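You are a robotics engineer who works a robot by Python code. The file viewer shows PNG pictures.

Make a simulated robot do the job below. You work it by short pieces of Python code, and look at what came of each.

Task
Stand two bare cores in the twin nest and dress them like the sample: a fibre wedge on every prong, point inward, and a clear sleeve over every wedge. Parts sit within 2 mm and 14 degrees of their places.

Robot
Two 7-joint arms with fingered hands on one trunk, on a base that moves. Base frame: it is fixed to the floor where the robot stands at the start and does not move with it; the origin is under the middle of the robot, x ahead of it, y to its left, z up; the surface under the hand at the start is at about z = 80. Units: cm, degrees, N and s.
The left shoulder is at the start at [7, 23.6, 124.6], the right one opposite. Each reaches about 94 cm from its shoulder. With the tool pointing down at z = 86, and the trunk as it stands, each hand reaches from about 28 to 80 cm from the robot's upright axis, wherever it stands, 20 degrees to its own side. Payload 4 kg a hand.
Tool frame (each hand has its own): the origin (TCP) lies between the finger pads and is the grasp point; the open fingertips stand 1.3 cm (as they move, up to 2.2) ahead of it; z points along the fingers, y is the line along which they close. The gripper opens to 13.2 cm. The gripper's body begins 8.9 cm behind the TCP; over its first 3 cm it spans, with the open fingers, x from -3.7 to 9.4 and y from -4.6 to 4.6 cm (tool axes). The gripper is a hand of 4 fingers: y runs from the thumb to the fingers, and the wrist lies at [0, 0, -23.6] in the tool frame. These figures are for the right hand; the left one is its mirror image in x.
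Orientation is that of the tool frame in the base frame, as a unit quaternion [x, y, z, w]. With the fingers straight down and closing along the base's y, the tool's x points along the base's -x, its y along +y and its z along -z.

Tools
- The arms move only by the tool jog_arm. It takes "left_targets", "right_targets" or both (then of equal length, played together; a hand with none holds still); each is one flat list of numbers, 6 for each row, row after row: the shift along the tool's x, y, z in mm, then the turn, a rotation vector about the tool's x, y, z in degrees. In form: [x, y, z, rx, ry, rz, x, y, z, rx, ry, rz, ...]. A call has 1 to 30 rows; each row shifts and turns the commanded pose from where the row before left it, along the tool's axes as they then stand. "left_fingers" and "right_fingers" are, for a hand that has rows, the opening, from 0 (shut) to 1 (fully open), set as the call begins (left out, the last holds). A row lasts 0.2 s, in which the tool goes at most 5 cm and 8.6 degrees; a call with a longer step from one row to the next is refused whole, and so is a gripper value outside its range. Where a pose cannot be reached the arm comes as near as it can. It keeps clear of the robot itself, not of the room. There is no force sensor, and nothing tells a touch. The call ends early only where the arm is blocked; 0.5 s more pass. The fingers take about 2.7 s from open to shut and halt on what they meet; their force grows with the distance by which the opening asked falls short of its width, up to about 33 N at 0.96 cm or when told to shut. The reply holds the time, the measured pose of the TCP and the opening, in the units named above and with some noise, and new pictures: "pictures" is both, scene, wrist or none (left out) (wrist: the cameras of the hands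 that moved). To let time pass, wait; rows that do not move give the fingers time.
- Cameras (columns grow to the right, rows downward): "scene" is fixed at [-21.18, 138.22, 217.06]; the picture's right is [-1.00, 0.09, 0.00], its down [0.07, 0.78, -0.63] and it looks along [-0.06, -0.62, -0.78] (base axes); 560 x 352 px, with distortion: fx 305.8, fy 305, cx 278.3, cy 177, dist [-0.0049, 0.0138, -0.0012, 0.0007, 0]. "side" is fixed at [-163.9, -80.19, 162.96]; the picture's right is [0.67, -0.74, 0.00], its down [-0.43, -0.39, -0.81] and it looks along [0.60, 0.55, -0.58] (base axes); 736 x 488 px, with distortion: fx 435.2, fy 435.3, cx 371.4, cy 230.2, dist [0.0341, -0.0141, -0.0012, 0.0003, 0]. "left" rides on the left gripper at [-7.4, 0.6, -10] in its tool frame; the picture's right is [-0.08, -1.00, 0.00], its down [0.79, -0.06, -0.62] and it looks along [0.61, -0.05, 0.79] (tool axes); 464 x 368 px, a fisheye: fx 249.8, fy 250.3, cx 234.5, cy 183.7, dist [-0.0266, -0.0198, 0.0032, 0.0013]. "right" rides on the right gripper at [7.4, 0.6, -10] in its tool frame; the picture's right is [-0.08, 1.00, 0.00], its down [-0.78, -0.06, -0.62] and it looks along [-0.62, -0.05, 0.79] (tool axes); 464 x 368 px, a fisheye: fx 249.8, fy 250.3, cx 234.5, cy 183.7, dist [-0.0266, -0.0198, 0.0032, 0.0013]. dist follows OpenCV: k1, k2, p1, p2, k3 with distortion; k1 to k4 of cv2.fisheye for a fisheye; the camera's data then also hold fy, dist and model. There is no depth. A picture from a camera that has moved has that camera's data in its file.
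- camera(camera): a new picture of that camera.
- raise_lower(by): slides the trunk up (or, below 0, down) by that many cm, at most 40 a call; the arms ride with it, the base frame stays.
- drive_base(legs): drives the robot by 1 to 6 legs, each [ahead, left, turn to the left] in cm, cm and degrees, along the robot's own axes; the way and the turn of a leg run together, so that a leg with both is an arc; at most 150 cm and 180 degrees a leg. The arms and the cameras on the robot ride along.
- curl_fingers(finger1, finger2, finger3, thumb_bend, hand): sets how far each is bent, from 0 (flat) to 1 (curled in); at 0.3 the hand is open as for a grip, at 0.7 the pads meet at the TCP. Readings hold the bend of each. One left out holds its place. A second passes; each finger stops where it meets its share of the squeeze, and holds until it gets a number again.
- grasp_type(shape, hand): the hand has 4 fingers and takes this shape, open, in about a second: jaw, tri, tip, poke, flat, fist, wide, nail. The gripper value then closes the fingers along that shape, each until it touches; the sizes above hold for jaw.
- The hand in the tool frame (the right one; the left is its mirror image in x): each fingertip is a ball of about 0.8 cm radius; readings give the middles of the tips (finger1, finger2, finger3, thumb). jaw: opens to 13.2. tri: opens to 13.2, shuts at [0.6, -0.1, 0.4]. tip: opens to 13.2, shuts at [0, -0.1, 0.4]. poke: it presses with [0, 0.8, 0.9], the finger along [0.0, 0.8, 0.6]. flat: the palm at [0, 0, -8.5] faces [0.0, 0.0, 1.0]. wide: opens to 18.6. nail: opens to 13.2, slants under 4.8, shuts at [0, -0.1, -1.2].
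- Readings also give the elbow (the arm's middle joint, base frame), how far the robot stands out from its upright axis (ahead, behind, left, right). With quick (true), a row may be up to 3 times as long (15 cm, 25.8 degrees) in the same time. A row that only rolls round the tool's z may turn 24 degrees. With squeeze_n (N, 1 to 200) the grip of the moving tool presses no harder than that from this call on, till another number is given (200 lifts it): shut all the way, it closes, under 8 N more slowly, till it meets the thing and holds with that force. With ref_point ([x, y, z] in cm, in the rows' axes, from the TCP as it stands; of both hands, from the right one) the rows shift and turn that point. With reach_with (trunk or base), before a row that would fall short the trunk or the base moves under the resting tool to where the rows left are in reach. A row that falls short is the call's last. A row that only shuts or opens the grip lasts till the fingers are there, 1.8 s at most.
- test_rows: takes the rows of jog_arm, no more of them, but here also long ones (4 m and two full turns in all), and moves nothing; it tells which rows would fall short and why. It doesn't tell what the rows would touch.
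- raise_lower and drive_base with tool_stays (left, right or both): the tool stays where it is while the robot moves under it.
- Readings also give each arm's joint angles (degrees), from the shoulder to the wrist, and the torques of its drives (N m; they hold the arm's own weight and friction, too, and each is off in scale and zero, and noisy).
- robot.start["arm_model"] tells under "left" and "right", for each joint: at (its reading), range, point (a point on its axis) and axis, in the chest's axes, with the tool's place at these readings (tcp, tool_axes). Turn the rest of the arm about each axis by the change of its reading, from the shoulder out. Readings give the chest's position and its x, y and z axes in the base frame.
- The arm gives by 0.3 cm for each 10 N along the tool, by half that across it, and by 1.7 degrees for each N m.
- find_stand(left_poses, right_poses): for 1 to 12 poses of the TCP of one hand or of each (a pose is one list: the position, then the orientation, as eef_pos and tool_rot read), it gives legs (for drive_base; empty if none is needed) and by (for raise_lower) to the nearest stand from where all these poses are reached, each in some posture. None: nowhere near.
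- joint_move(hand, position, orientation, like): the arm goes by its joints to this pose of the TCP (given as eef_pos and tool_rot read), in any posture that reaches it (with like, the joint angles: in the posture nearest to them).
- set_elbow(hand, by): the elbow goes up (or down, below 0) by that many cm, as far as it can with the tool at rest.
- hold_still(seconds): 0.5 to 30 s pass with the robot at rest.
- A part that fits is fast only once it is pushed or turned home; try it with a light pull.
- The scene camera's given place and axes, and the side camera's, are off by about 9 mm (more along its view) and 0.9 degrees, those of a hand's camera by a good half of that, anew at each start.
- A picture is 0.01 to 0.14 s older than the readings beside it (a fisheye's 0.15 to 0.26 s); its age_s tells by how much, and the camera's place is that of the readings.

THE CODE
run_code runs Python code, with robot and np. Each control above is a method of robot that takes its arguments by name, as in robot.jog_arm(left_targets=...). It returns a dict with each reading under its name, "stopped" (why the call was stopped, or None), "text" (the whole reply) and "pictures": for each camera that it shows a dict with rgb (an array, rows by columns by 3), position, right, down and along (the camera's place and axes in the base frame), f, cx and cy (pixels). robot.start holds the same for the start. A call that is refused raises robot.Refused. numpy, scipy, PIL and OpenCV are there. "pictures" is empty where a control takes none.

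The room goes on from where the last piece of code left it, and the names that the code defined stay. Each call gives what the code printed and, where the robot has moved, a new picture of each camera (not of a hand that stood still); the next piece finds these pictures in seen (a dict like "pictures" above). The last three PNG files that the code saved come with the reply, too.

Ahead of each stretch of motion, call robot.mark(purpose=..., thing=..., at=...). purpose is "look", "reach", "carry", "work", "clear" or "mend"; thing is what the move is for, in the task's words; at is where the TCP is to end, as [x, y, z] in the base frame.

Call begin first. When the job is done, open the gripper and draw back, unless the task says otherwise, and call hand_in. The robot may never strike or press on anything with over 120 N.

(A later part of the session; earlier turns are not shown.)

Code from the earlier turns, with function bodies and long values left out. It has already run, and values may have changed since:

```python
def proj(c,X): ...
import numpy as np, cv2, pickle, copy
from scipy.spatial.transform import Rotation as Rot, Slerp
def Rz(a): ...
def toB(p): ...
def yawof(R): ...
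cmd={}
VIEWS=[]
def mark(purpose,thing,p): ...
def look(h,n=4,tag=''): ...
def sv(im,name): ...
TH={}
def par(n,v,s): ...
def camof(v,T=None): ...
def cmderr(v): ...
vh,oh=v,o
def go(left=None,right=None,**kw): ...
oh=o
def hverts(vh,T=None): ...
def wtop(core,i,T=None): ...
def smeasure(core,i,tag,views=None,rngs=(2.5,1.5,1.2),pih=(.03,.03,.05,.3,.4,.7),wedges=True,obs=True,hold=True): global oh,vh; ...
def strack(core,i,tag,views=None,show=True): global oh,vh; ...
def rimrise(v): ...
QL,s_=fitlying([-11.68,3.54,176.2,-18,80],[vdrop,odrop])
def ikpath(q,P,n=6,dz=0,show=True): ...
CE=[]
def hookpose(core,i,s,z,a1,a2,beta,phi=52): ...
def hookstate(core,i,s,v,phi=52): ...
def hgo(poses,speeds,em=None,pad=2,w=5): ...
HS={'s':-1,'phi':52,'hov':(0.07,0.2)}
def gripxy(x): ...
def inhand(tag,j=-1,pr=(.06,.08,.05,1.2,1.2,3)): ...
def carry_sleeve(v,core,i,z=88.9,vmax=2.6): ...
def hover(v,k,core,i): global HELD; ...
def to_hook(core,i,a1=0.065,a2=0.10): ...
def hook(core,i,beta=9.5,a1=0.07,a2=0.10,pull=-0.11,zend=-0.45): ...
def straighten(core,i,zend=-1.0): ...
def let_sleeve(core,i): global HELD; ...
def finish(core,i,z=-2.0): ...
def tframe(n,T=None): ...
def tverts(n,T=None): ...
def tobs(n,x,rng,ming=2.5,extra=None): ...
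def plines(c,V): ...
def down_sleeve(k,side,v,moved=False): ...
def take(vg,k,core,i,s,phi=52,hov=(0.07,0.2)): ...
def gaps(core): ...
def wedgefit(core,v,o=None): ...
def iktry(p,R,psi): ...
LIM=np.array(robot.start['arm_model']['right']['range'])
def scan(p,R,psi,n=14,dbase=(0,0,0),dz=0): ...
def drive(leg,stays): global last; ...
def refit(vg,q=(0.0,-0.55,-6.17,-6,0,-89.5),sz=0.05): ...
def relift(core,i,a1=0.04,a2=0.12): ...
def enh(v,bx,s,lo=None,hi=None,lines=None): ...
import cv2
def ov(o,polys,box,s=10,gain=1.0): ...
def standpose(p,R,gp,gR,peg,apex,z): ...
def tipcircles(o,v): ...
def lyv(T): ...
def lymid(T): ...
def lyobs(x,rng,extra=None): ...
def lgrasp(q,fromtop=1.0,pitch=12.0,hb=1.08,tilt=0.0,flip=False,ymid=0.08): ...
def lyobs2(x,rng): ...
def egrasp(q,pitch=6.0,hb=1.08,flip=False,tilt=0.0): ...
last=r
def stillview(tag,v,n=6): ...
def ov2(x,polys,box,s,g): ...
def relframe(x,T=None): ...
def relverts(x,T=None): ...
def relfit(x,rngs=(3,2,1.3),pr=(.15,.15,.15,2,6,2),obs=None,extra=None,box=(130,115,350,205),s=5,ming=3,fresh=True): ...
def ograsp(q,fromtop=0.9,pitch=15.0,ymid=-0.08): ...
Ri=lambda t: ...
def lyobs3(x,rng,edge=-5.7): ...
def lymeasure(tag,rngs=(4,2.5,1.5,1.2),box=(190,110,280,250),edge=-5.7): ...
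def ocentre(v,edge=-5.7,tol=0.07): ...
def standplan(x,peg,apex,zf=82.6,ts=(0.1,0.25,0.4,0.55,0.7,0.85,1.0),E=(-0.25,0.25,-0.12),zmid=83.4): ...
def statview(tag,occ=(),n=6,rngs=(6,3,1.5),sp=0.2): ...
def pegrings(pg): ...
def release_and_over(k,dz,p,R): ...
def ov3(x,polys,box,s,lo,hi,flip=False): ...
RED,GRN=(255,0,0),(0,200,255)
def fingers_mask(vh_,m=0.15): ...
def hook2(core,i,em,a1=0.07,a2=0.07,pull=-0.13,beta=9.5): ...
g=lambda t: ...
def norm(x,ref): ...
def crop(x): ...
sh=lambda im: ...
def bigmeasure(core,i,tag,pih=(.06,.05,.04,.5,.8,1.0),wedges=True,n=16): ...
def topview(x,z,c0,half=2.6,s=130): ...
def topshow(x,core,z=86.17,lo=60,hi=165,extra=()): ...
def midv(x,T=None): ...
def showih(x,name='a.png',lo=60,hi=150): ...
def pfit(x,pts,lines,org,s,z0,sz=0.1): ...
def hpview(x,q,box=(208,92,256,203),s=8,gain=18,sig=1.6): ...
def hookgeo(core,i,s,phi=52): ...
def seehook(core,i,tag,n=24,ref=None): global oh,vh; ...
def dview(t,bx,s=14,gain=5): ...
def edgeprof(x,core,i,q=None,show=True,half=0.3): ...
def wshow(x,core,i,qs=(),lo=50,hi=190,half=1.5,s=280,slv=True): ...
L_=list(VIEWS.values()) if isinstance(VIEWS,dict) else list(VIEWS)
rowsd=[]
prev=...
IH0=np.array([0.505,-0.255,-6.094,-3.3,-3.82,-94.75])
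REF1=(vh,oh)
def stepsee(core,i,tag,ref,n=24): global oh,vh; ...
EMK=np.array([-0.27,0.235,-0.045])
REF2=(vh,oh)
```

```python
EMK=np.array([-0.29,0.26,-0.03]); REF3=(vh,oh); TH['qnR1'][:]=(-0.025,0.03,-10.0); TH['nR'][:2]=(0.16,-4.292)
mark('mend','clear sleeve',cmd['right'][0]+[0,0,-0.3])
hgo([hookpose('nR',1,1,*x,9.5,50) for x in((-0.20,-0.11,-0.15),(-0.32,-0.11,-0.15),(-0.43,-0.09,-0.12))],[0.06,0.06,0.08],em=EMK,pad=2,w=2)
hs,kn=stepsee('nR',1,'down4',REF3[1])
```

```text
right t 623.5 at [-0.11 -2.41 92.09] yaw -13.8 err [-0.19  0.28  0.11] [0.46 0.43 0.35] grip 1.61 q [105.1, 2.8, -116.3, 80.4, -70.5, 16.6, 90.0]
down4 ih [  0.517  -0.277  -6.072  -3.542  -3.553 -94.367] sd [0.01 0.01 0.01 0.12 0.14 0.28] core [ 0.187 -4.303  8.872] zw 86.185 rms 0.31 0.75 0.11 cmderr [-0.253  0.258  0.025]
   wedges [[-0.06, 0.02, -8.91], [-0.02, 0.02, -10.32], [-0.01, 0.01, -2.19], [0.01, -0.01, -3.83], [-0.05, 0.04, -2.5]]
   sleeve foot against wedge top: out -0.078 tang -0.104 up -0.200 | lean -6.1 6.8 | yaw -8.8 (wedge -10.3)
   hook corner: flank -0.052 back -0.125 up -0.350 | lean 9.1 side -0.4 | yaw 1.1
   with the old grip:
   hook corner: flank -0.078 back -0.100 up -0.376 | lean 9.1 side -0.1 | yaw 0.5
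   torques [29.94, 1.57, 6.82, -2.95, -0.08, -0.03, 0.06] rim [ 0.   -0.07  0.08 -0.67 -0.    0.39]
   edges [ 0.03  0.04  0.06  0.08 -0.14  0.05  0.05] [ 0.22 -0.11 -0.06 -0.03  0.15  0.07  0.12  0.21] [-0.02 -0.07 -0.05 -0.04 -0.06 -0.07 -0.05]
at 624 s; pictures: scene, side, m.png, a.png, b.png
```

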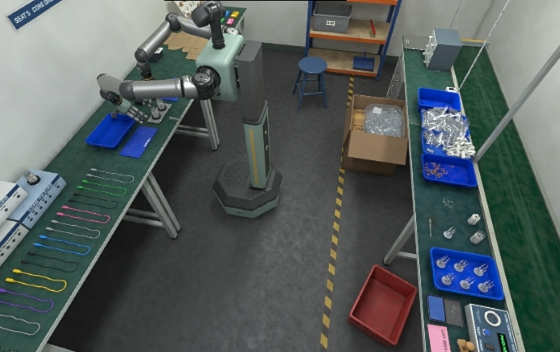

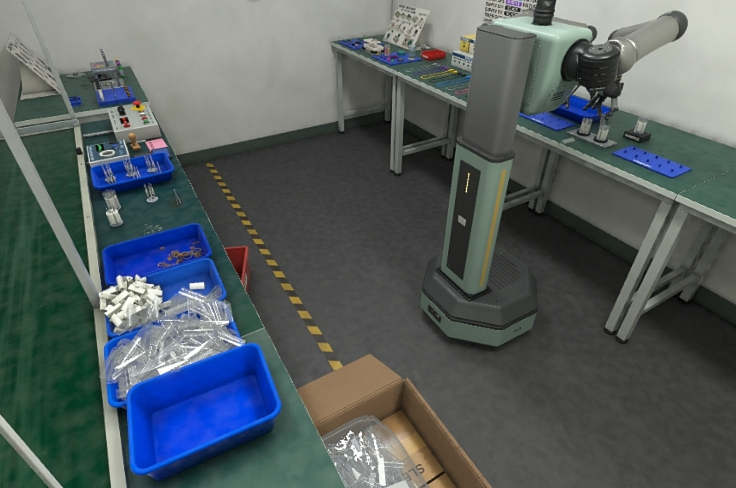

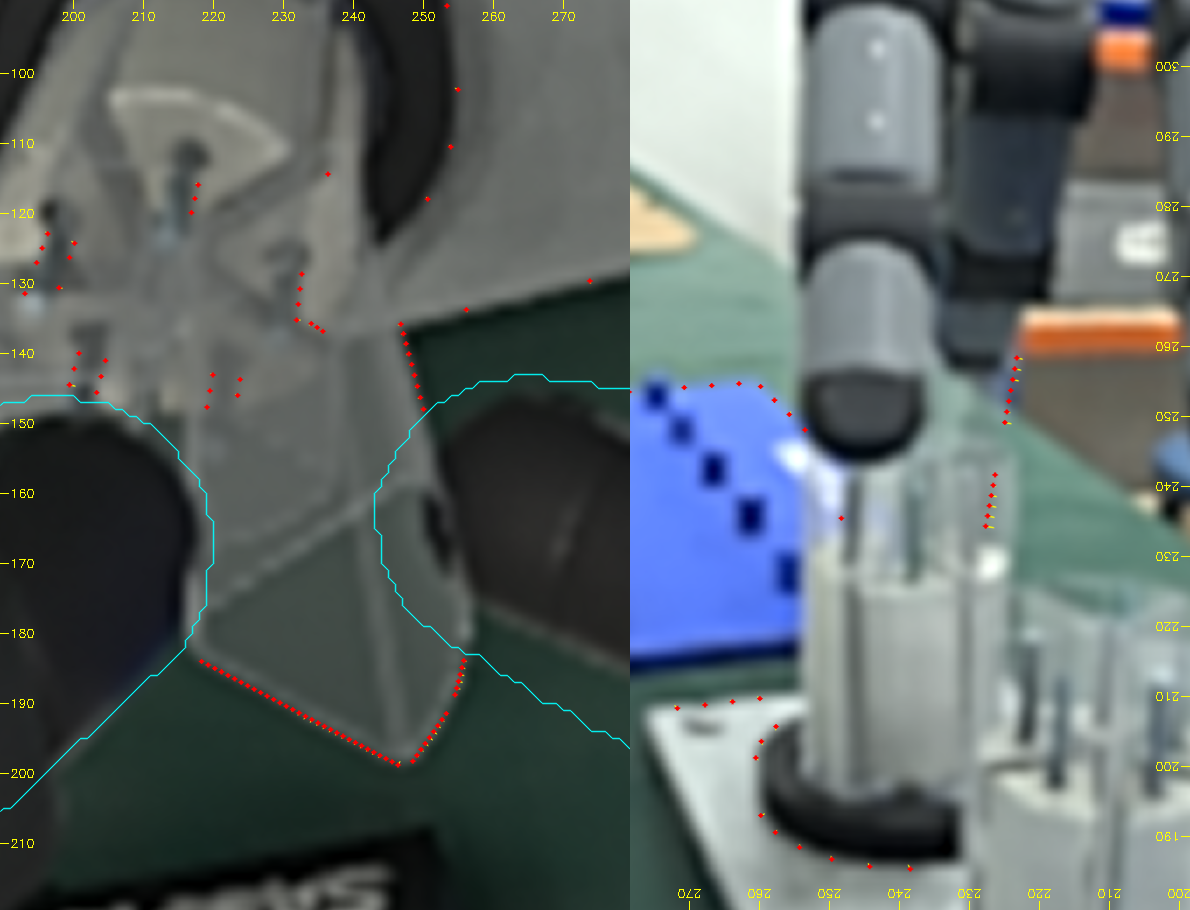

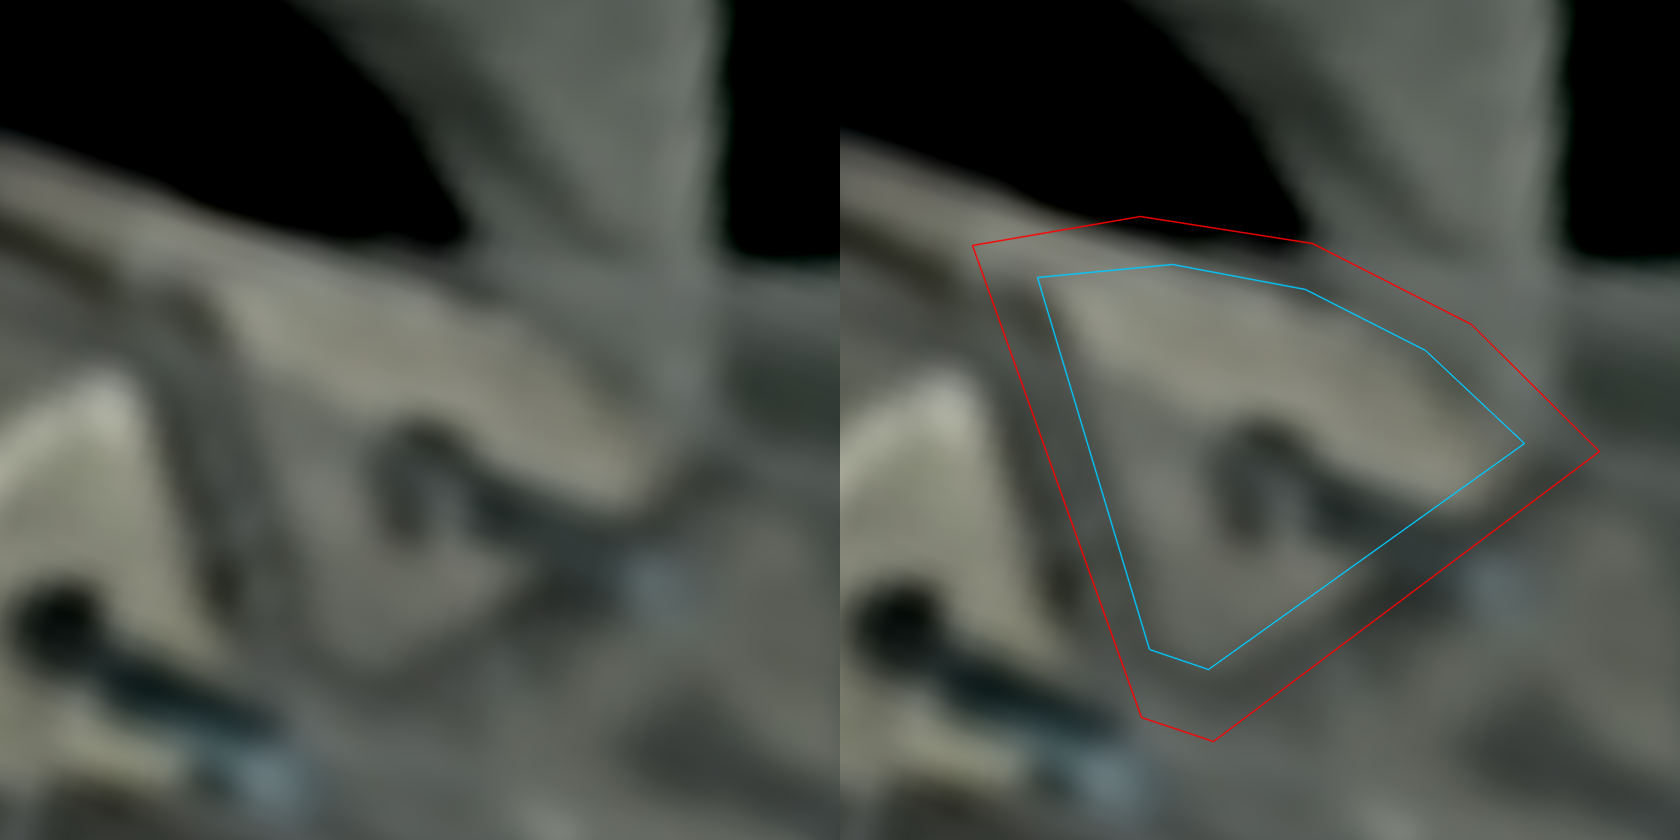

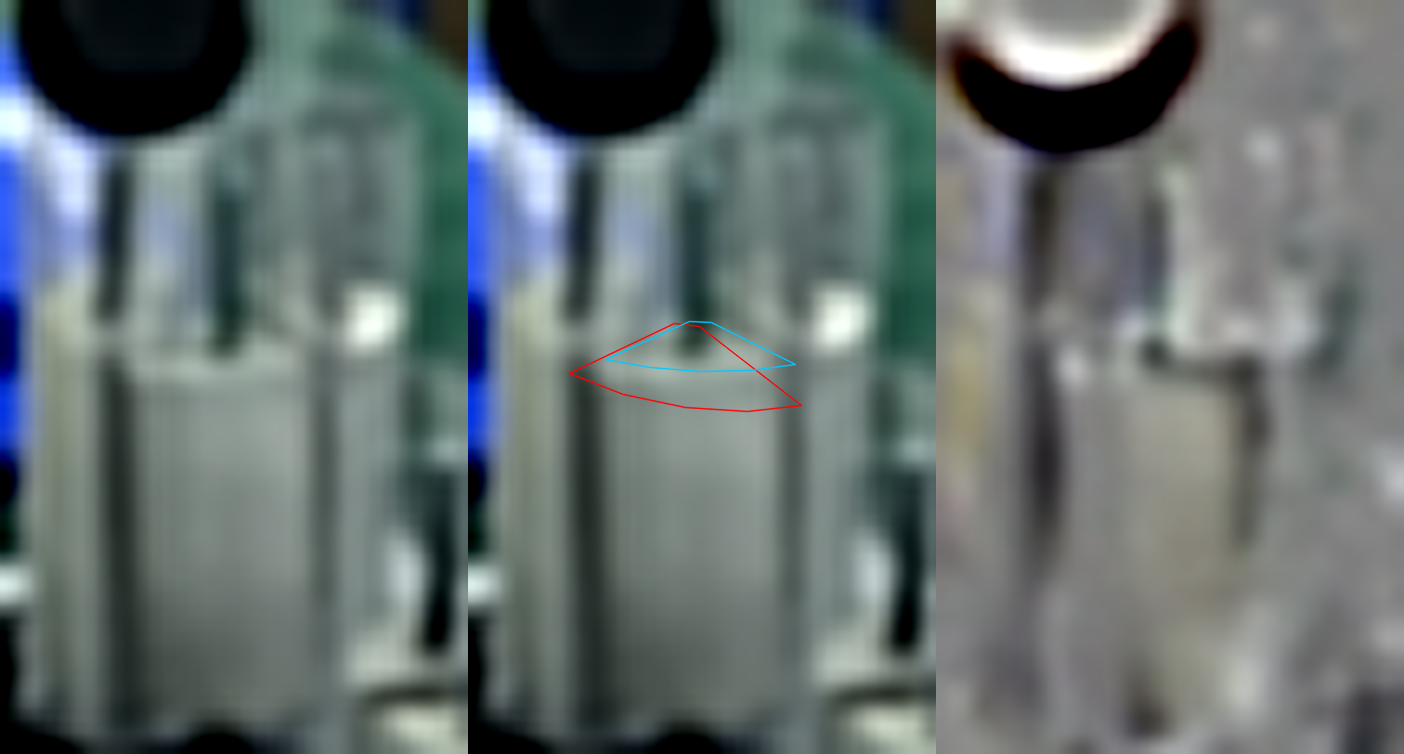

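```python
EMK=np.array([-0.28,0.255,-0.03]); REF4=(vh,oh); TH['nR'][:2]=(0.16,-4.292); TH['nR'][5]=9.3; print(TH['ih'])
mark('mend','clear sleeve',cmd['right'][0]+[0.3,-0.6,0])
hgo([hookpose('nR',1,1,*x,50) for x in((-0.36,-0.06,-0.08,6.0),(-0.33,-0.02,-0.03,2.5))],[0.2,0.2],em=EMK,pad=2,w=2)
hs,kn=stepsee('nR',1,'up4',REF3[1])
```

```text
[  0.505  -0.255  -6.094  -3.3    -3.82  -94.75 ]
right t 624.8 at [ 0.3  -3.03 92.04] yaw -14.0 err [-0.06  0.22  0.  ] [0.21 0.32 0.43] grip 1.61 q [104.8, 7.0, -116.2, 80.3, -66.8, 20.7, 87.4]
up4 ih [  0.503  -0.267  -6.081  -3.358  -3.741 -94.733] sd [0.02 0.01 0.01 0.12 0.14 0.28] core [ 0.141 -4.286  8.685] zw 86.169 rms 0.18 0.36 0.39 cmderr [-0.197  0.255  0.048]
   wedges [[-0.06, 0.02, -8.91], [-0.02, 0.05, -9.83], [-0.01, 0.01, -2.19], [0.01, -0.01, -3.83], [-0.05, 0.04, -2.5]]
   sleeve foot against wedge top: out -0.066 tang -0.108 up -0.181 | lean -1.6 2.0 | yaw -9.4 (wedge -9.8)
   hook corner: flank -0.072 back -0.068 up -0.222 | lean 2.5 side -0.3 | yaw 0.6
   with the old grip:
   hook corner: flank -0.081 back -0.050 up -0.236 | lean 2.5 side -0.2 | yaw 0.3
   torques [31.11, 0.93, 7.31, -2.88, 0.03, 0.2, 0.05] rim [ 0.   -0.03  0.02 -0.26 -0.   -0.22]
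   edges [-0.05 -0.05 -0.04  0.   -0.22 -0.06 -0.01] [0.04 0.03 0.04 0.05 0.22 0.2  0.18 0.21] [-0.01 -0.05 -0.06 -0.07 -0.07 -0.09 -0.09]
at 626 s; pictures: scene, right, side, m.png, a.png, b.png
```

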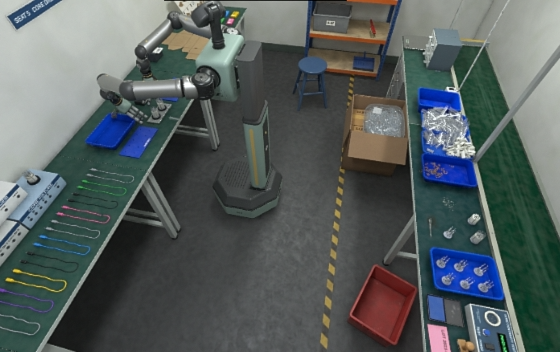

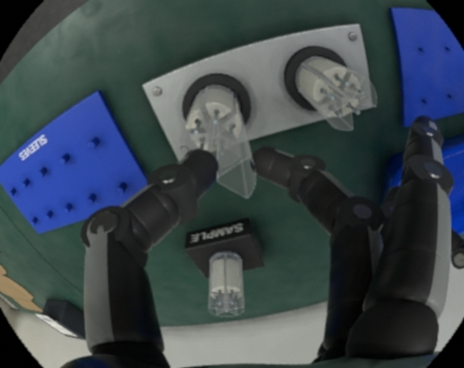

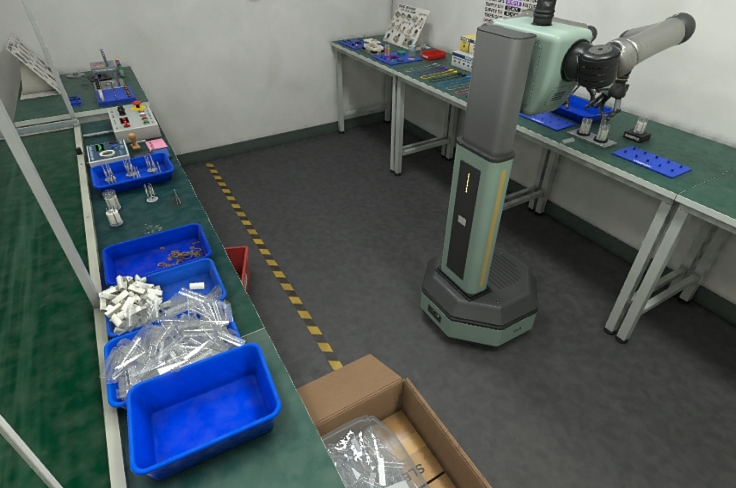

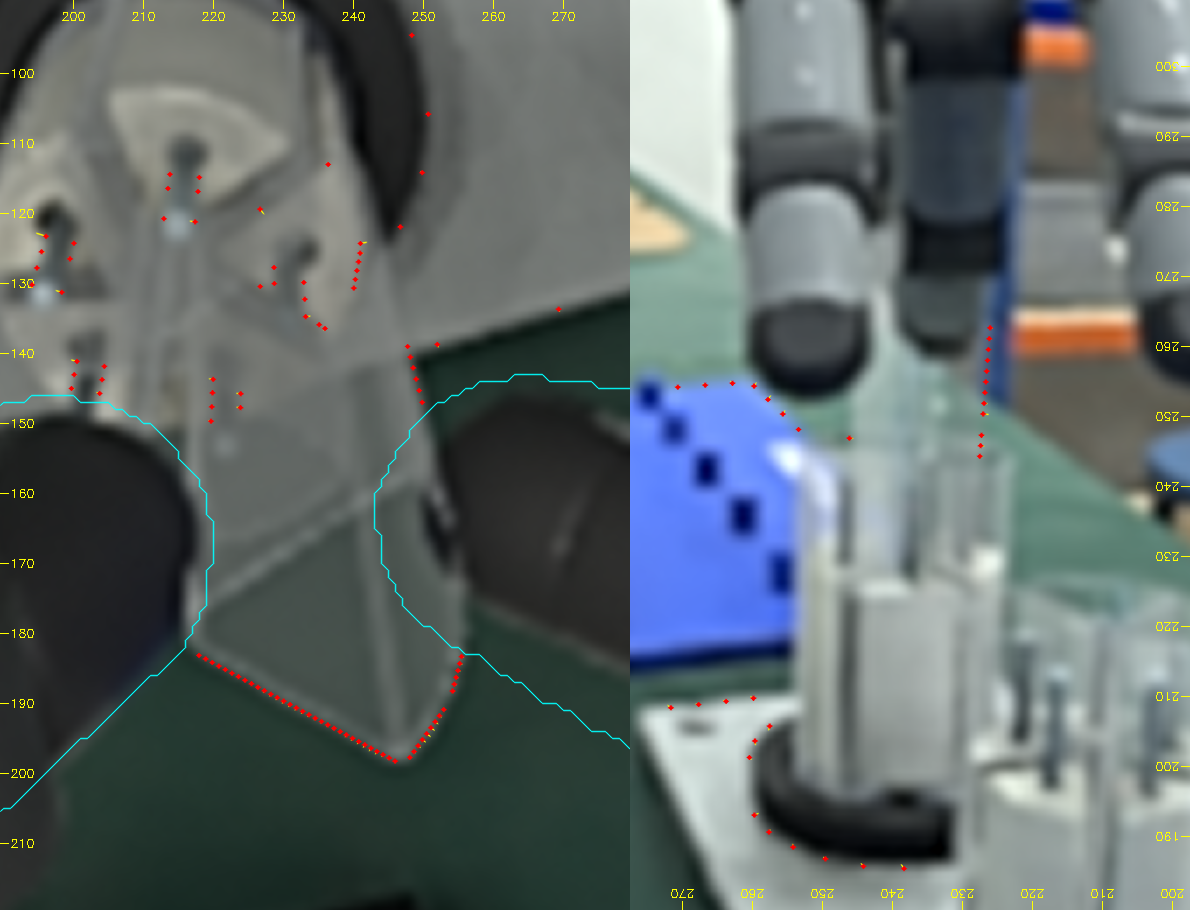

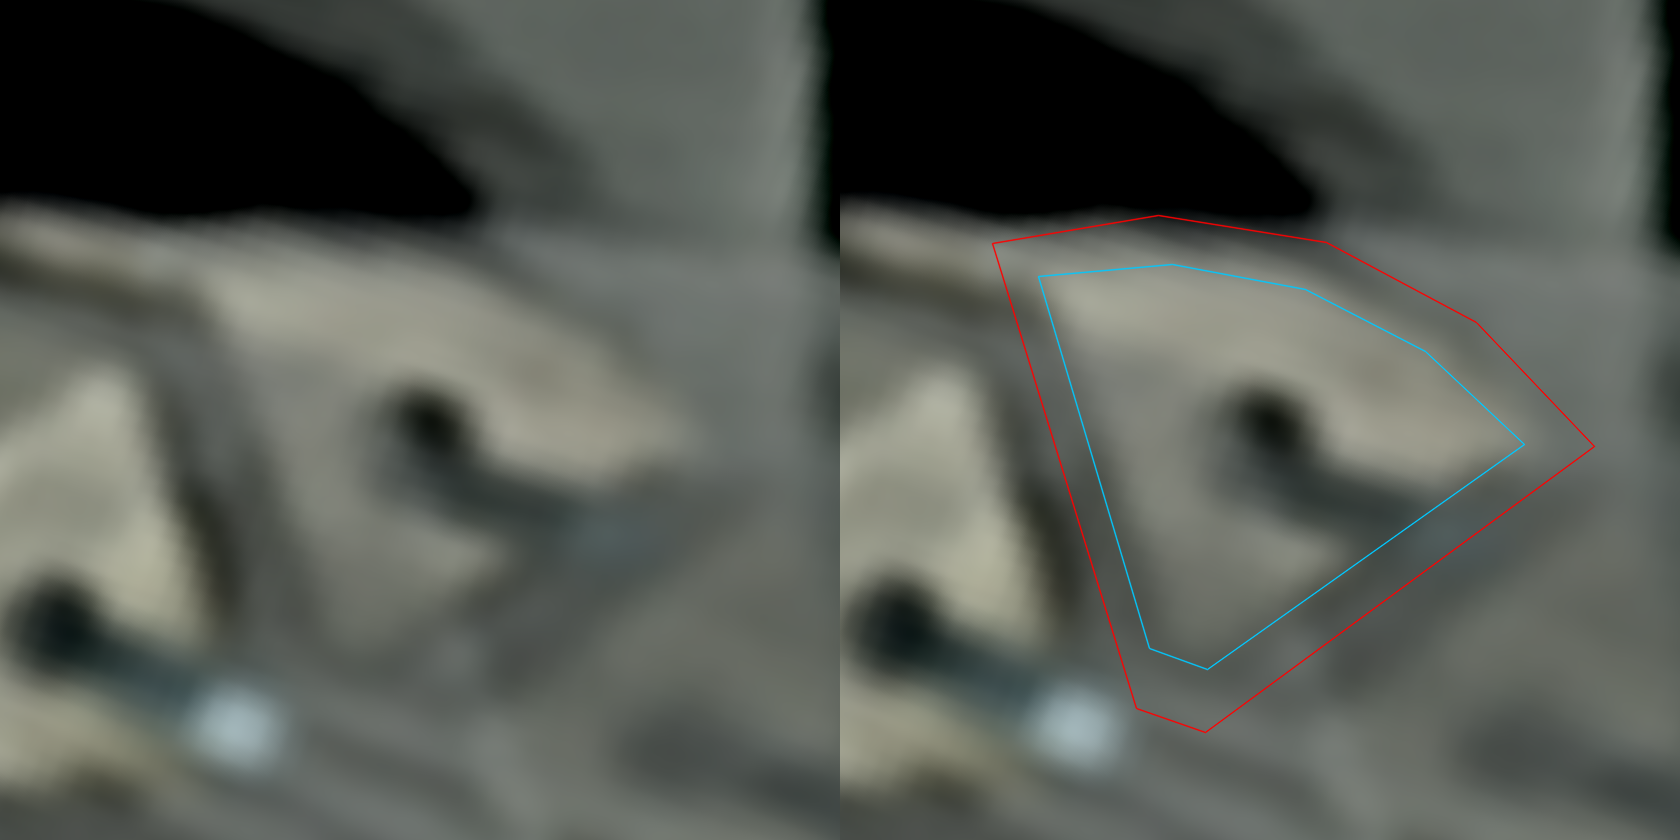

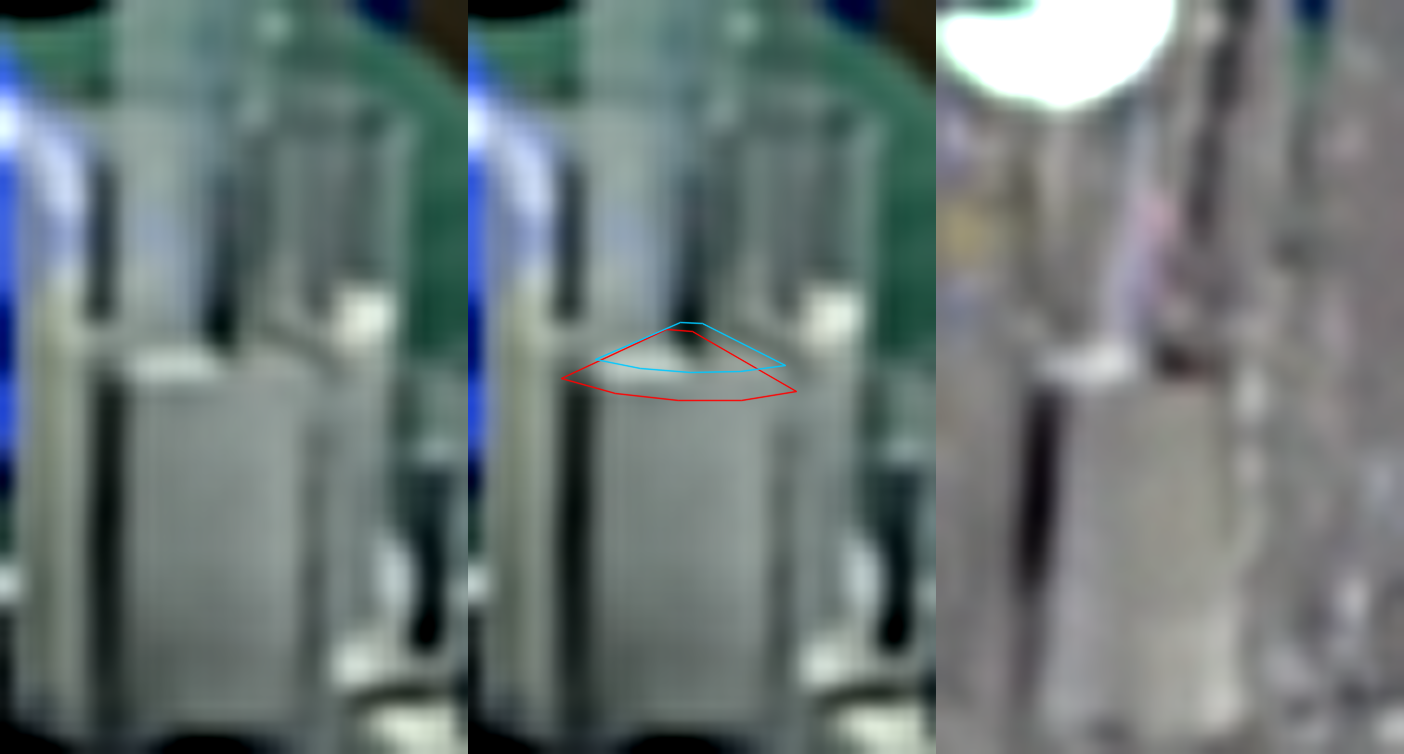

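```python
EMK=np.array([-0.25,0.255,-0.01]); TH['nR'][:2]=(0.155,-4.29); TH['nR'][5]=9.1
def uppose(core,i,z,yaw,off=(0,0)):
    a=TH[core][5]+72*i; return np.r_[TH[core][:2]+1.153*Rz(a)[:2,0]+off,TH['zw'][0]+z],Rz(a+180+yaw)
mark('carry','clear sleeve',cmd['right'][0]+[0.1,-0.2,-1.8])
hgo([uppose('nR',1,-0.42,-9,(0.02,0.03)),uppose('nR',1,-1.0,-6.5,(0.0,0.02)),uppose('nR',1,-2.0,-2.0,(0,0.01))],[0.2,0.3,0.45],em=EMK,pad=2,w=2)
d,sl=strack('nR',1,'deep',show=True); rr=rimrise(vh); print(rr,last['right_joint torques'])
```

```text
right t 627.4 at [ 0.34 -3.   90.41] yaw -6.5 err [-0.13  0.48  0.11] [ 0.17 -0.02  0.13] grip 1.61 q [103.2, 7.7, -117.7, 79.6, -63.8, 21.5, 78.9]
deep core moved [ 0.011  0.023 -0.025] cmderr [-0.253  0.345 -0.024]
   sleeve foot against wedge top: out 0.059 tang -0.028 up -2.014 | lean -0.2 -0.1 | yaw -2.1 (wedge -10.0)
   moved in the fingers: top [ 0.03  0.01 -0.02] foot [ 0.05 -0.16 -0.02] ih change [ 0.07 -0.15 -0.   -1.42 -0.3  -0.29]
[ 0.   -0.08  0.02 -0.71 -0.    0.4 ] [32.29, 1.43, 7.77, -2.31, 0.16, 0.14, 0.09]
at 628 s; pictures: scene, right, side, m.png
```

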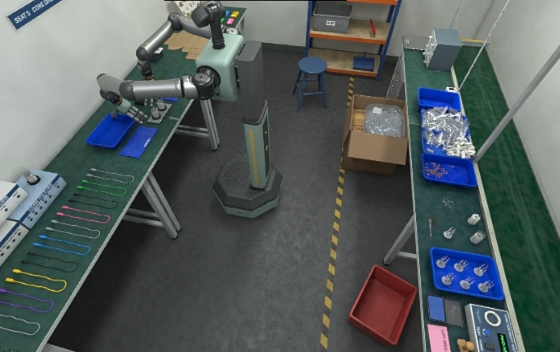

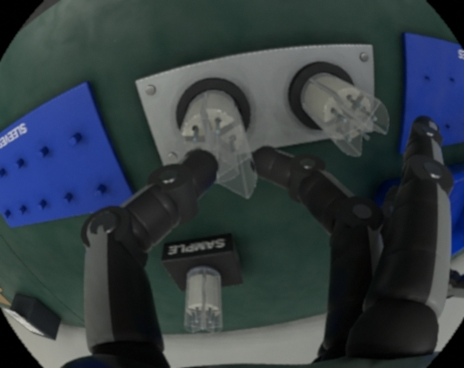

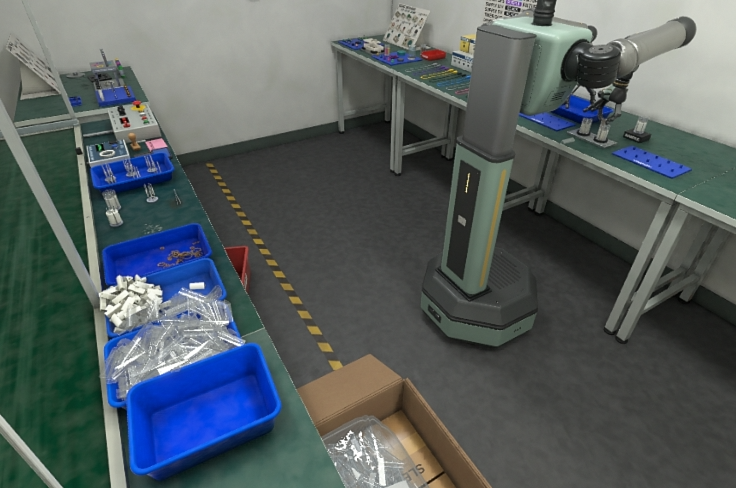

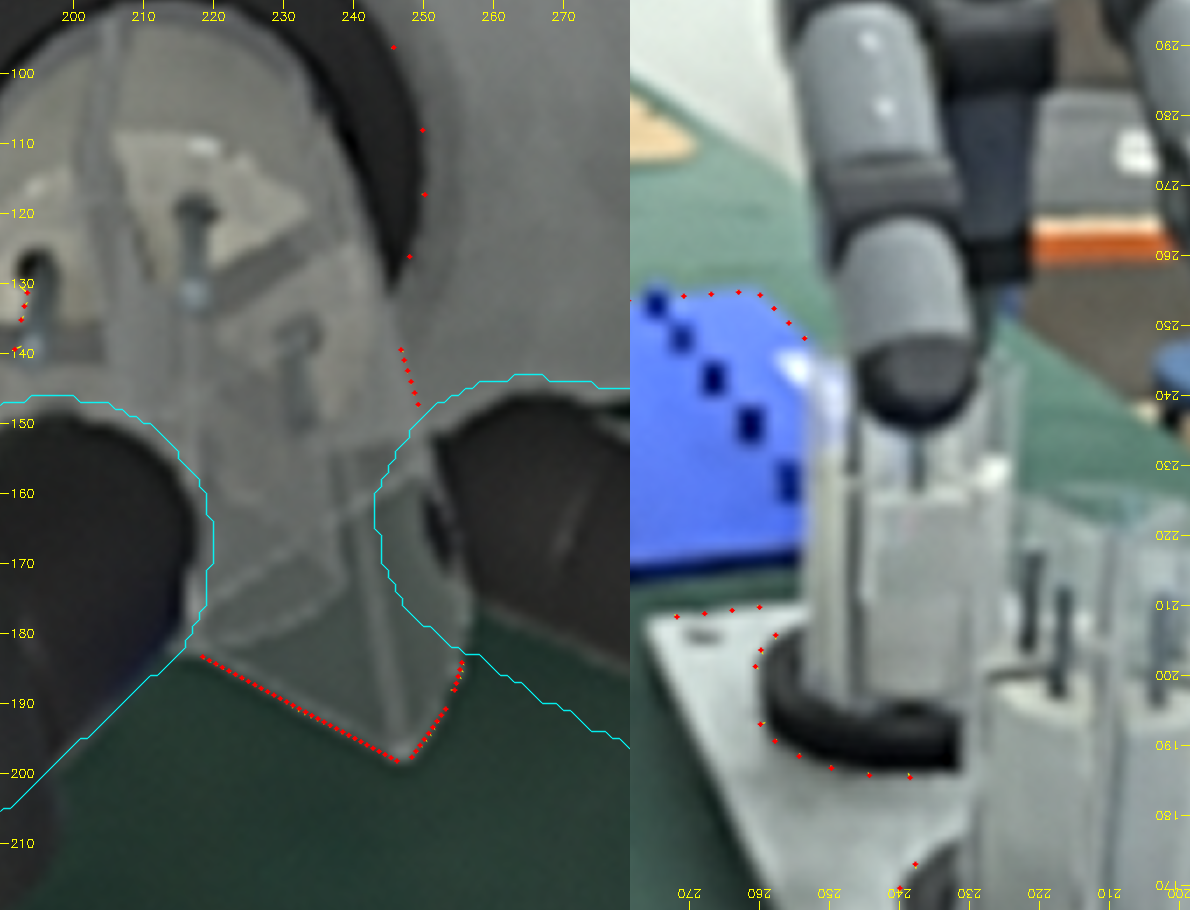

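```python
TH['qnR1'][:]=(0,0.01,-2.5)
v,o=let_sleeve('nR',1)
```

```text
right t 629.1 at [ 0.33 -3.01 90.43] yaw -6.5 err [-0.14  0.47  0.13] [ 0.17 -0.02  0.13] grip 2.44 q [103.2, 7.8, -117.7, 79.6, -63.8, 21.5, 79.0]
right t 630.2 at [ 0.43 -3.14 92.59] yaw -6.5 err [-0.05  0.35  0.09] [ 0.17 -0.02  0.13] grip 2.44 q [105.2, 8.2, -116.5, 80.0, -65.6, 23.0, 78.7]
at 630 s; pictures: scene, right, side, c.png, d.png
```

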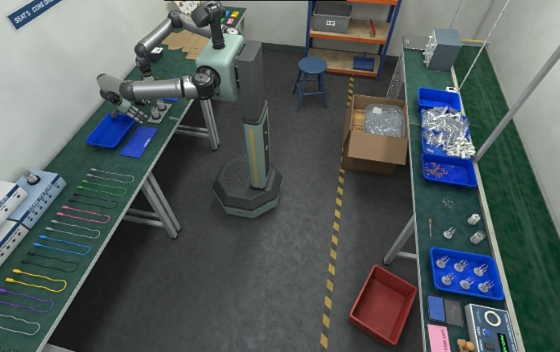

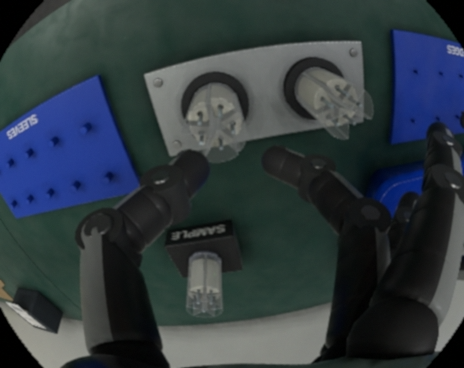

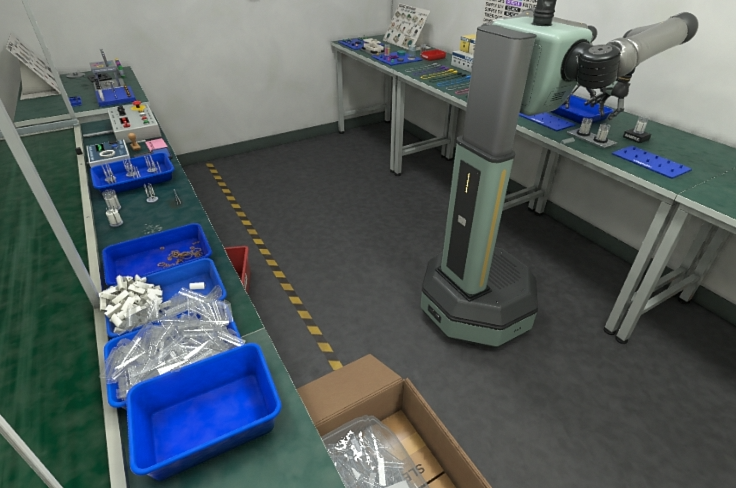

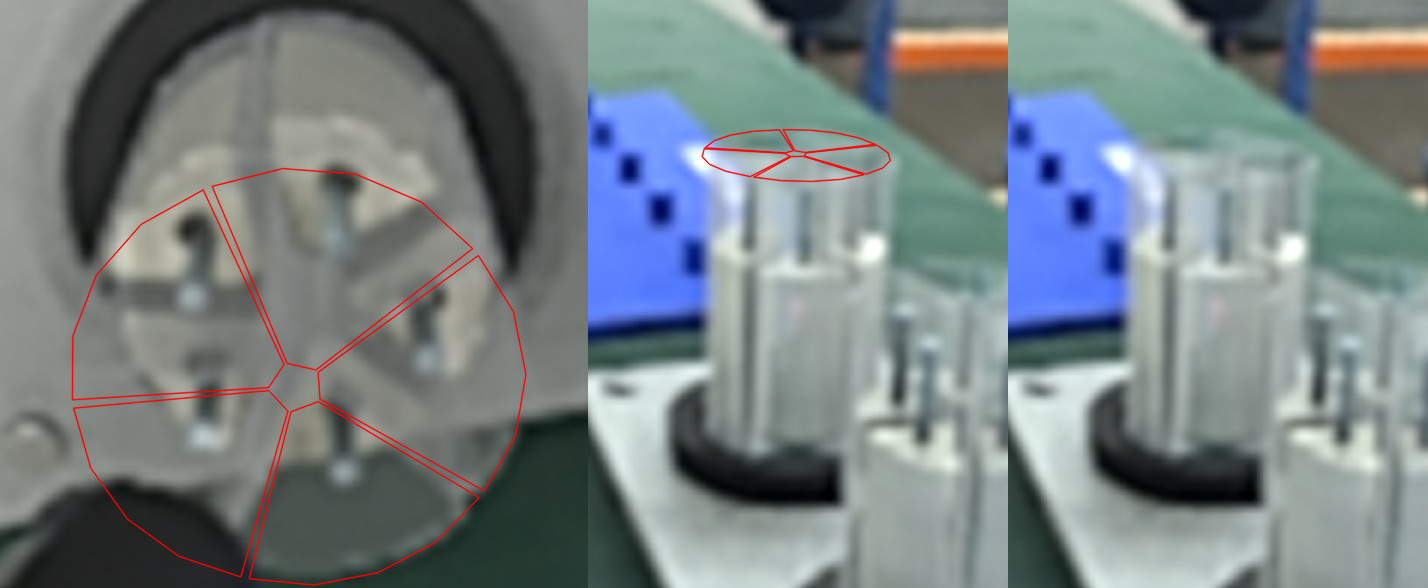

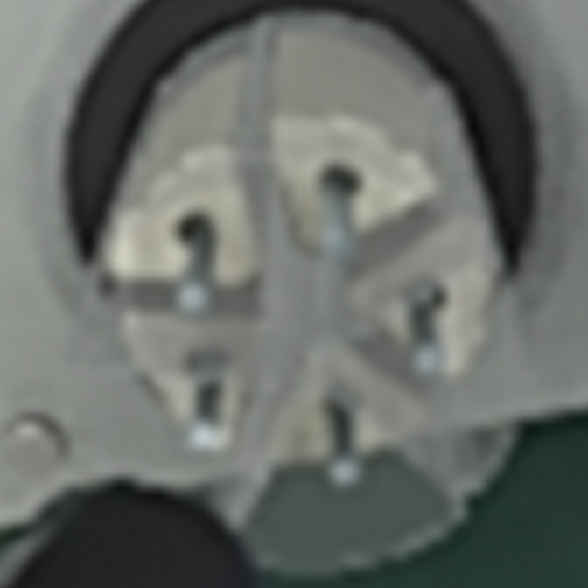

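```python
idx=[k for k,x in enumerate(VIEWS) if x['tag']=='lean nR1'][0]
for x in VIEWS[idx-45:idx+1]:
    if x['hand']!='right': continue
    p,R=x['cmd']; print(x['id'],'%-16s'%x['tag'],p.round(2),'yaw %.0f'%yawof(R),'z',R[:,2].round(2),'grip',x['read']['right_grip_width'],np.round(x['read']['right_joint angles']).astype(int).tolist() if 'right_joint angles' in x['read'] else '')
print(list(last.keys())); print(LIM); print(toB(np.zeros(3)))
```

```text
398 lean nR0         [ 1.96 -3.29 92.68] yaw -82 z [ 0.02 -0.14 -0.99] grip 1.23 [105, -2, -118, 73, -74, 19, 154]
400 hooked           [ 1.89 -3.47 91.85] yaw -82 z [ 0.02 -0.14 -0.99] grip 1.23 [104, -2, -119, 72, -74, 19, 153]
403 chk              [ 1.89 -3.47 91.85] yaw -82 z [ 0.02 -0.14 -0.99] grip 1.23 [104, -2, -119, 72, -74, 19, 153]
404 straight         [ 1.36 -4.28 91.25] yaw -82 z [ 0.12 -0.01 -0.99] grip 1.22 [104, 9, -116, 88, -65, 9, 160]
406 deep             [ 1.45 -4.27 90.26] yaw -82 z [ 0.12 -0.01 -0.99] grip 1.22 [103, 9, -116, 86, -65, 8, 159]
408 up s nR0         [ 1.45 -4.27 92.46] yaw -82 z [ 0.12 -0.01 -0.99] grip 2.45 [105, 9, -115, 87, -67, 10, 159]
411 pre lying5       [ 11.11 -22.25  84.3 ] yaw -76 z [ 0.08 -0.19 -0.98] grip 2.76 [95, 12, -125, 59, -67, 10, 125]
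413 at lying5        [ 11.11 -22.11  81.64] yaw -77 z [ 0.05 -0.21 -0.98] grip 2.76 [91, 8, -127, 50, -67, 13, 122]
414 at lying5 b      [ 10.97 -22.15  81.59] yaw -77 z [ 0.05 -0.21 -0.98] grip 2.68 [91, 8, -126, 51, -67, 12, 123]
415 grip lying5      [ 10.97 -22.15  81.59] yaw -77 z [ 0.05 -0.21 -0.98] grip 1.58 [91, 8, -127, 51, -67, 12, 122]
417 lift a           [ 10.97 -22.15  82.24] yaw -77 z [ 0.05 -0.21 -0.98] grip 0.53 [92, 8, -126, 52, -68, 12, 122]
418 lift b           [ 10.97 -22.15  82.24] yaw -77 z [ 0.05 -0.21 -0.98] grip 0.53 [92, 8, -126, 52, -68, 12, 122]
419 nail a           [ 10.97 -22.15  84.24] yaw -77 z [ 0.05 -0.21 -0.98] grip 4.15 [94, 9, -125, 54, -70, 12, 123]
421 lying5 again     [ 10.97 -22.15  84.24] yaw -77 z [ 0.05 -0.21 -0.98] grip 4.15 [94, 9, -125, 54, -70, 12, 123]
422 pre ends5        [ 11.1  -24.76  84.19] yaw 13 z [ 0.08  0.02 -1.  ] grip 7.76 [95, 22, -124, 63, -58, 16, 31]
423 at ends5         [ 11.14 -24.65  81.56] yaw 13 z [ 0.09  0.02 -1.  ] grip 7.76 [92, 21, -124, 61, -56, 15, 30]
424 grip ends5       [ 11.14 -24.65  81.56] yaw 13 z [ 0.09  0.02 -1.  ] grip 6.14 [92, 21, -124, 61, -56, 15, 30]
425 lifted ends5     [ 11.14 -24.65  84.46] yaw 13 z [ 0.09  0.02 -1.  ] grip 6.11 [95, 23, -123, 64, -59, 15, 31]
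426 over mat5        [ -3.95 -24.92  83.22] yaw -89 z [ 0.02 -0.17 -0.98] grip 6.07 [95, 32, -118, 98, -73, -4, 154]
427 pre over5        [ -7.39 -26.22  84.96] yaw -0 z [ 0.26  0.26 -0.93] grip 2.6 [98, 63, -123, 119, -44, -10, 50]
428 at over5         [ -6.54 -25.4   82.24] yaw 0 z [ 0.26  0.28 -0.92] grip 2.59 [94, 61, -123, 115, -39, -10, 48]
429 at over          [ -6.44 -25.34  82.12] yaw 0 z [ 0.26  0.28 -0.92] grip 2.6 [94, 61, -123, 115, -39, -10, 48]
430 at over          [ -6.39 -25.28  82.03] yaw 0 z [ 0.26  0.28 -0.92] grip 2.48 [94, 60, -123, 114, -39, -10, 48]
431 grip over5       [ -6.39 -25.28  82.03] yaw 0 z [ 0.26  0.28 -0.92] grip 1.7 [94, 60, -123, 114, -39, -10, 48]
432 lift a           [ -6.39 -25.28  82.83] yaw 0 z [ 0.26  0.28 -0.92] grip 1.74 [94, 61, -122, 115, -40, -10, 49]
433 lift b           [ -6.39 -25.28  82.83] yaw 0 z [ 0.26  0.28 -0.92] grip 1.74 [94, 61, -122, 115, -40, -10, 49]
434 over peg         [ -1.28 -28.29  88.53] yaw -97 z [ 0.12  0.97 -0.2 ] grip 1.74 [54, 60, -83, 68, -28, 68, 123]
435 on peg           [ -1.18 -28.37  86.79] yaw -97 z [ 0.12  0.97 -0.2 ] grip 1.74 [54, 57, -85, 65, -28, 69, 122]
436 pre s2           [ -0.83 -27.71  89.94] yaw 29 z [-0.05  0.09 -0.99] grip 2.98 [111, 37, -132, 93, -58, 21, 25]
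437 at s2            [ -0.91 -27.95  87.15] yaw 29 z [-0.04  0.09 -1.  ] grip 2.98 [104, 39, -126, 91, -61, 16, 22]
438 at s2            [ -0.98 -27.91  87.15] yaw 29 z [-0.04  0.09 -1.  ] grip 2.98 [104, 39, -126, 91, -61, 16, 22]
439 grip s2          [ -0.98 -27.91  87.15] yaw 29 z [-0.04  0.09 -1.  ] grip 1.6 [104, 39, -126, 91, -61, 16, 22]
440 hover s nR1      [ 1.29 -2.38 95.08] yaw -8 z [-0.1  -0.04 -0.99] grip 1.6 [107, -1, -119, 69, -72, 31, 76]
442 lean nR1         [ 1.39 -2.62 92.91] yaw -8 z [-0.11 -0.03 -0.99] grip 1.6 [105, -1, -120, 68, -71, 30, 75]
['stopped', 'text', 'clock', 'left_eef_pos', 'left_tool_rot', 'left_grip_width', 'left_shape', 'left_bend', 'left_fingertips', 'left_joint angles', 'left_joint torques', 'left_elbow', 'right_eef_pos', 'right_tool_rot', 'right_grip_width', 'right_shape', 'right_bend', 'right_fingertips', 'right_joint angles', 'right_joint torques', 'right_elbow', "right joints allow a turn about the tool's z of", 'trunk travel left (down, up)', 'robot x, y, heading', 'stands out', 'chest position', 'chest axes', 'pictures']
[[ -66.  170.]
 [ -23.  147.]
 [-147.  147.]
 [   2.  144.]
 [ -84.   84.]
 [-115.  115.]
 [-172.  172.]]
[ 43. -30.   0.]
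at 630 s; pictures: none, as the robot has not moved
```

```python
par('ly',np.array(QL,float),[.3,.3,4,4,0.03])
gp,gR,PP=egrasp(QL,pitch=6,flip=True); print(gp,gR.round(2),yawof(gR),PP)
E4=np.array([-0.25,0.15,-0.05]); hv=gp+[0,0,2.8]-E4
p0,R0=cmd['right']; S_=Slerp([0,1],Rot.from_matrix([R0,gR])); Ri=lambda t:S_(t).as_matrix()
W_=[(np.array([-3.0,-1.4,92.6]),Ri(0.25),1.6),(np.array([-7.5,1.0,91.8]),Ri(0.6),2.0),(np.array([-10.6,2.8,89.5]),Ri(0.88),2.0),(hv+[0,0,2.0],gR,1.6),(hv,gR,1.0)]
r=go(right=W_,test=True); print((r['text'] if isinstance(r,dict) else r)[:400])
q=ikpath(np.array(last['right_joint angles']),[cmd['right']]+[(a,b) for a,b,c in W_]+[(gp,gR)])
print(last['right_fingertips'],last['left_elbow'],last['right_elbow'])
# fingertip / knuckle clearance to the cores on the way
for a,b,c in W_+[(gp,gR,0)]:
    P_=np.array([a+b@np.array(x) for x in((0,4.7,0.5),(0,-4.7,0.4),(0,-7.0,-3.0),(2.3,10.1,-1.1),(-2.3,10.1,-1.1))]); print([round(min(np.hypot(max(np.linalg.norm(f[:2]-TH[n][:2])-2.05,0),max(f[2]-88.3,0)) for n in('nL','nR'))-1.0,1) for f in P_])
```

```text
[-11.83    3.586  81.513] [[-0.07 -1.    0.01]
 [-0.99  0.07  0.1 ]
 [-0.1   0.   -0.99]] 85.77104679925199 [-11.777   3.63   81.055]
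every row is in reach
right fingertips at the last pose, as now bent (base frame): [[22.5, -21.4, 85.5], [31.0, -22.1, 84.0], [24.2, -17.2, 85.9], [34.9, -23.7, 84.1]]
     [ 108.    8. -118.   89.  -62.   21.   64.] 0.0
     [ 107.    8. -115.   98.  -60.   14.   41.] 0.0
     [ 104.    7. -114.  102.  -60.    8.   19.] 0.0
     [  99.    7. -114.  102.  -60.    3.    8.] 0.0
     [  95.    7. -114.  100.  -60.    1.    6.] 0.0
     [  91.    6. -113.   97.  -61.   -3.    4.] 0.0
[[2.25, 10.27, -1.22], [-0.03, 2.01, 0.43], [-2.28, 10.09, -1.15], [0.01, -2.27, 0.42]] [37.88, 7.77, 126.36] [20.09, -51.39, 132.85]
[np.float64(3.9), np.float64(2.6), np.float64(6.1), np.float64(8.0), np.float64(6.0)]
[np.float64(8.7), np.float64(2.9), np.float64(5.1), np.float64(14.6), np.float64(12.5)]
[np.float64(12.2), np.float64(3.9), np.float64(4.4), np.float64(18.2), np.float64(17.2)]
[np.float64(13.4), np.float64(4.1), np.float64(2.3), np.float64(19.1), np.float64(18.6)]
[np.float64(13.4), np.float64(4.1), np.float64(2.1), np.float64(19.1), np.float64(18.6)]
[np.float64(13.6), np.float64(4.3), np.float64(2.3), np.float64(19.3), np.float64(18.9)]
at 630 s; pictures: scene, side
```

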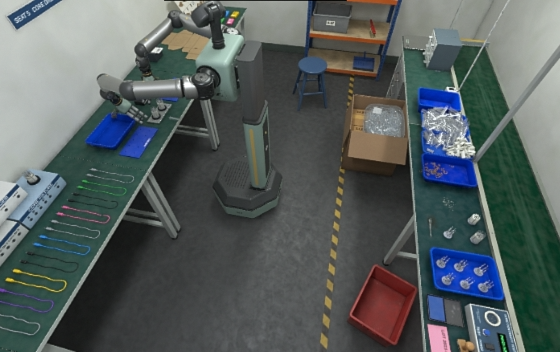

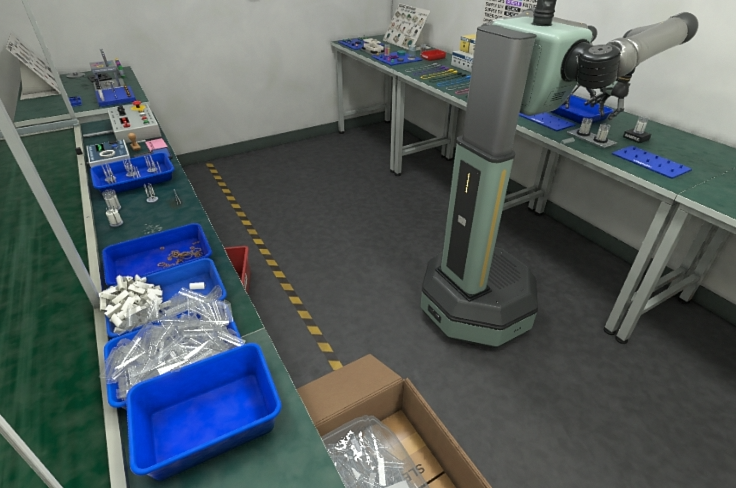

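```python
mark('mend','clear sleeve',gp)
go(right=W_,rf=0.60,w=8.0,pad=2)
x=statview('pre ends4',occ=[lambda x:lyv(TH)],n=12)
V=lyv(TH); u=proj(camof(x),V.mean(0)).round().astype(int); print(u)
sv(ov(x,[V[:7],V[7:]]+[V[[j,j+7]] for j in(0,1,2,6)],(u[0]-75,u[1]-35,u[0]+75,u[1]+35),6,1.5),'a.png'); print(last['right_fingertips'])
```

```text
right t 633.9 at [-11.84   3.69  84.41] yaw 86.0 err [-0.26  0.25  0.05] [0.07 0.31 0.27] grip 7.86 q [105.9, 0.1, -126.9, 101.9, -45.1, 7.3, 13.8]
pre ends4 40 rms 0.14 [-0.031 -0.05  -0.002 -0.04   0.028  0.087] [0.04 0.02 0.05 0.06 0.12 0.09] cmderr [-0.26   0.199  0.189] [0.056 0.452 0.256]
[232 125]
[[2.25, 10.27, -1.22], [-0.01, 4.66, 0.6], [-2.28, 10.09, -1.15], [-0.07, -4.91, 0.36]]
at 634 s; pictures: scene, right, side, a.png
```

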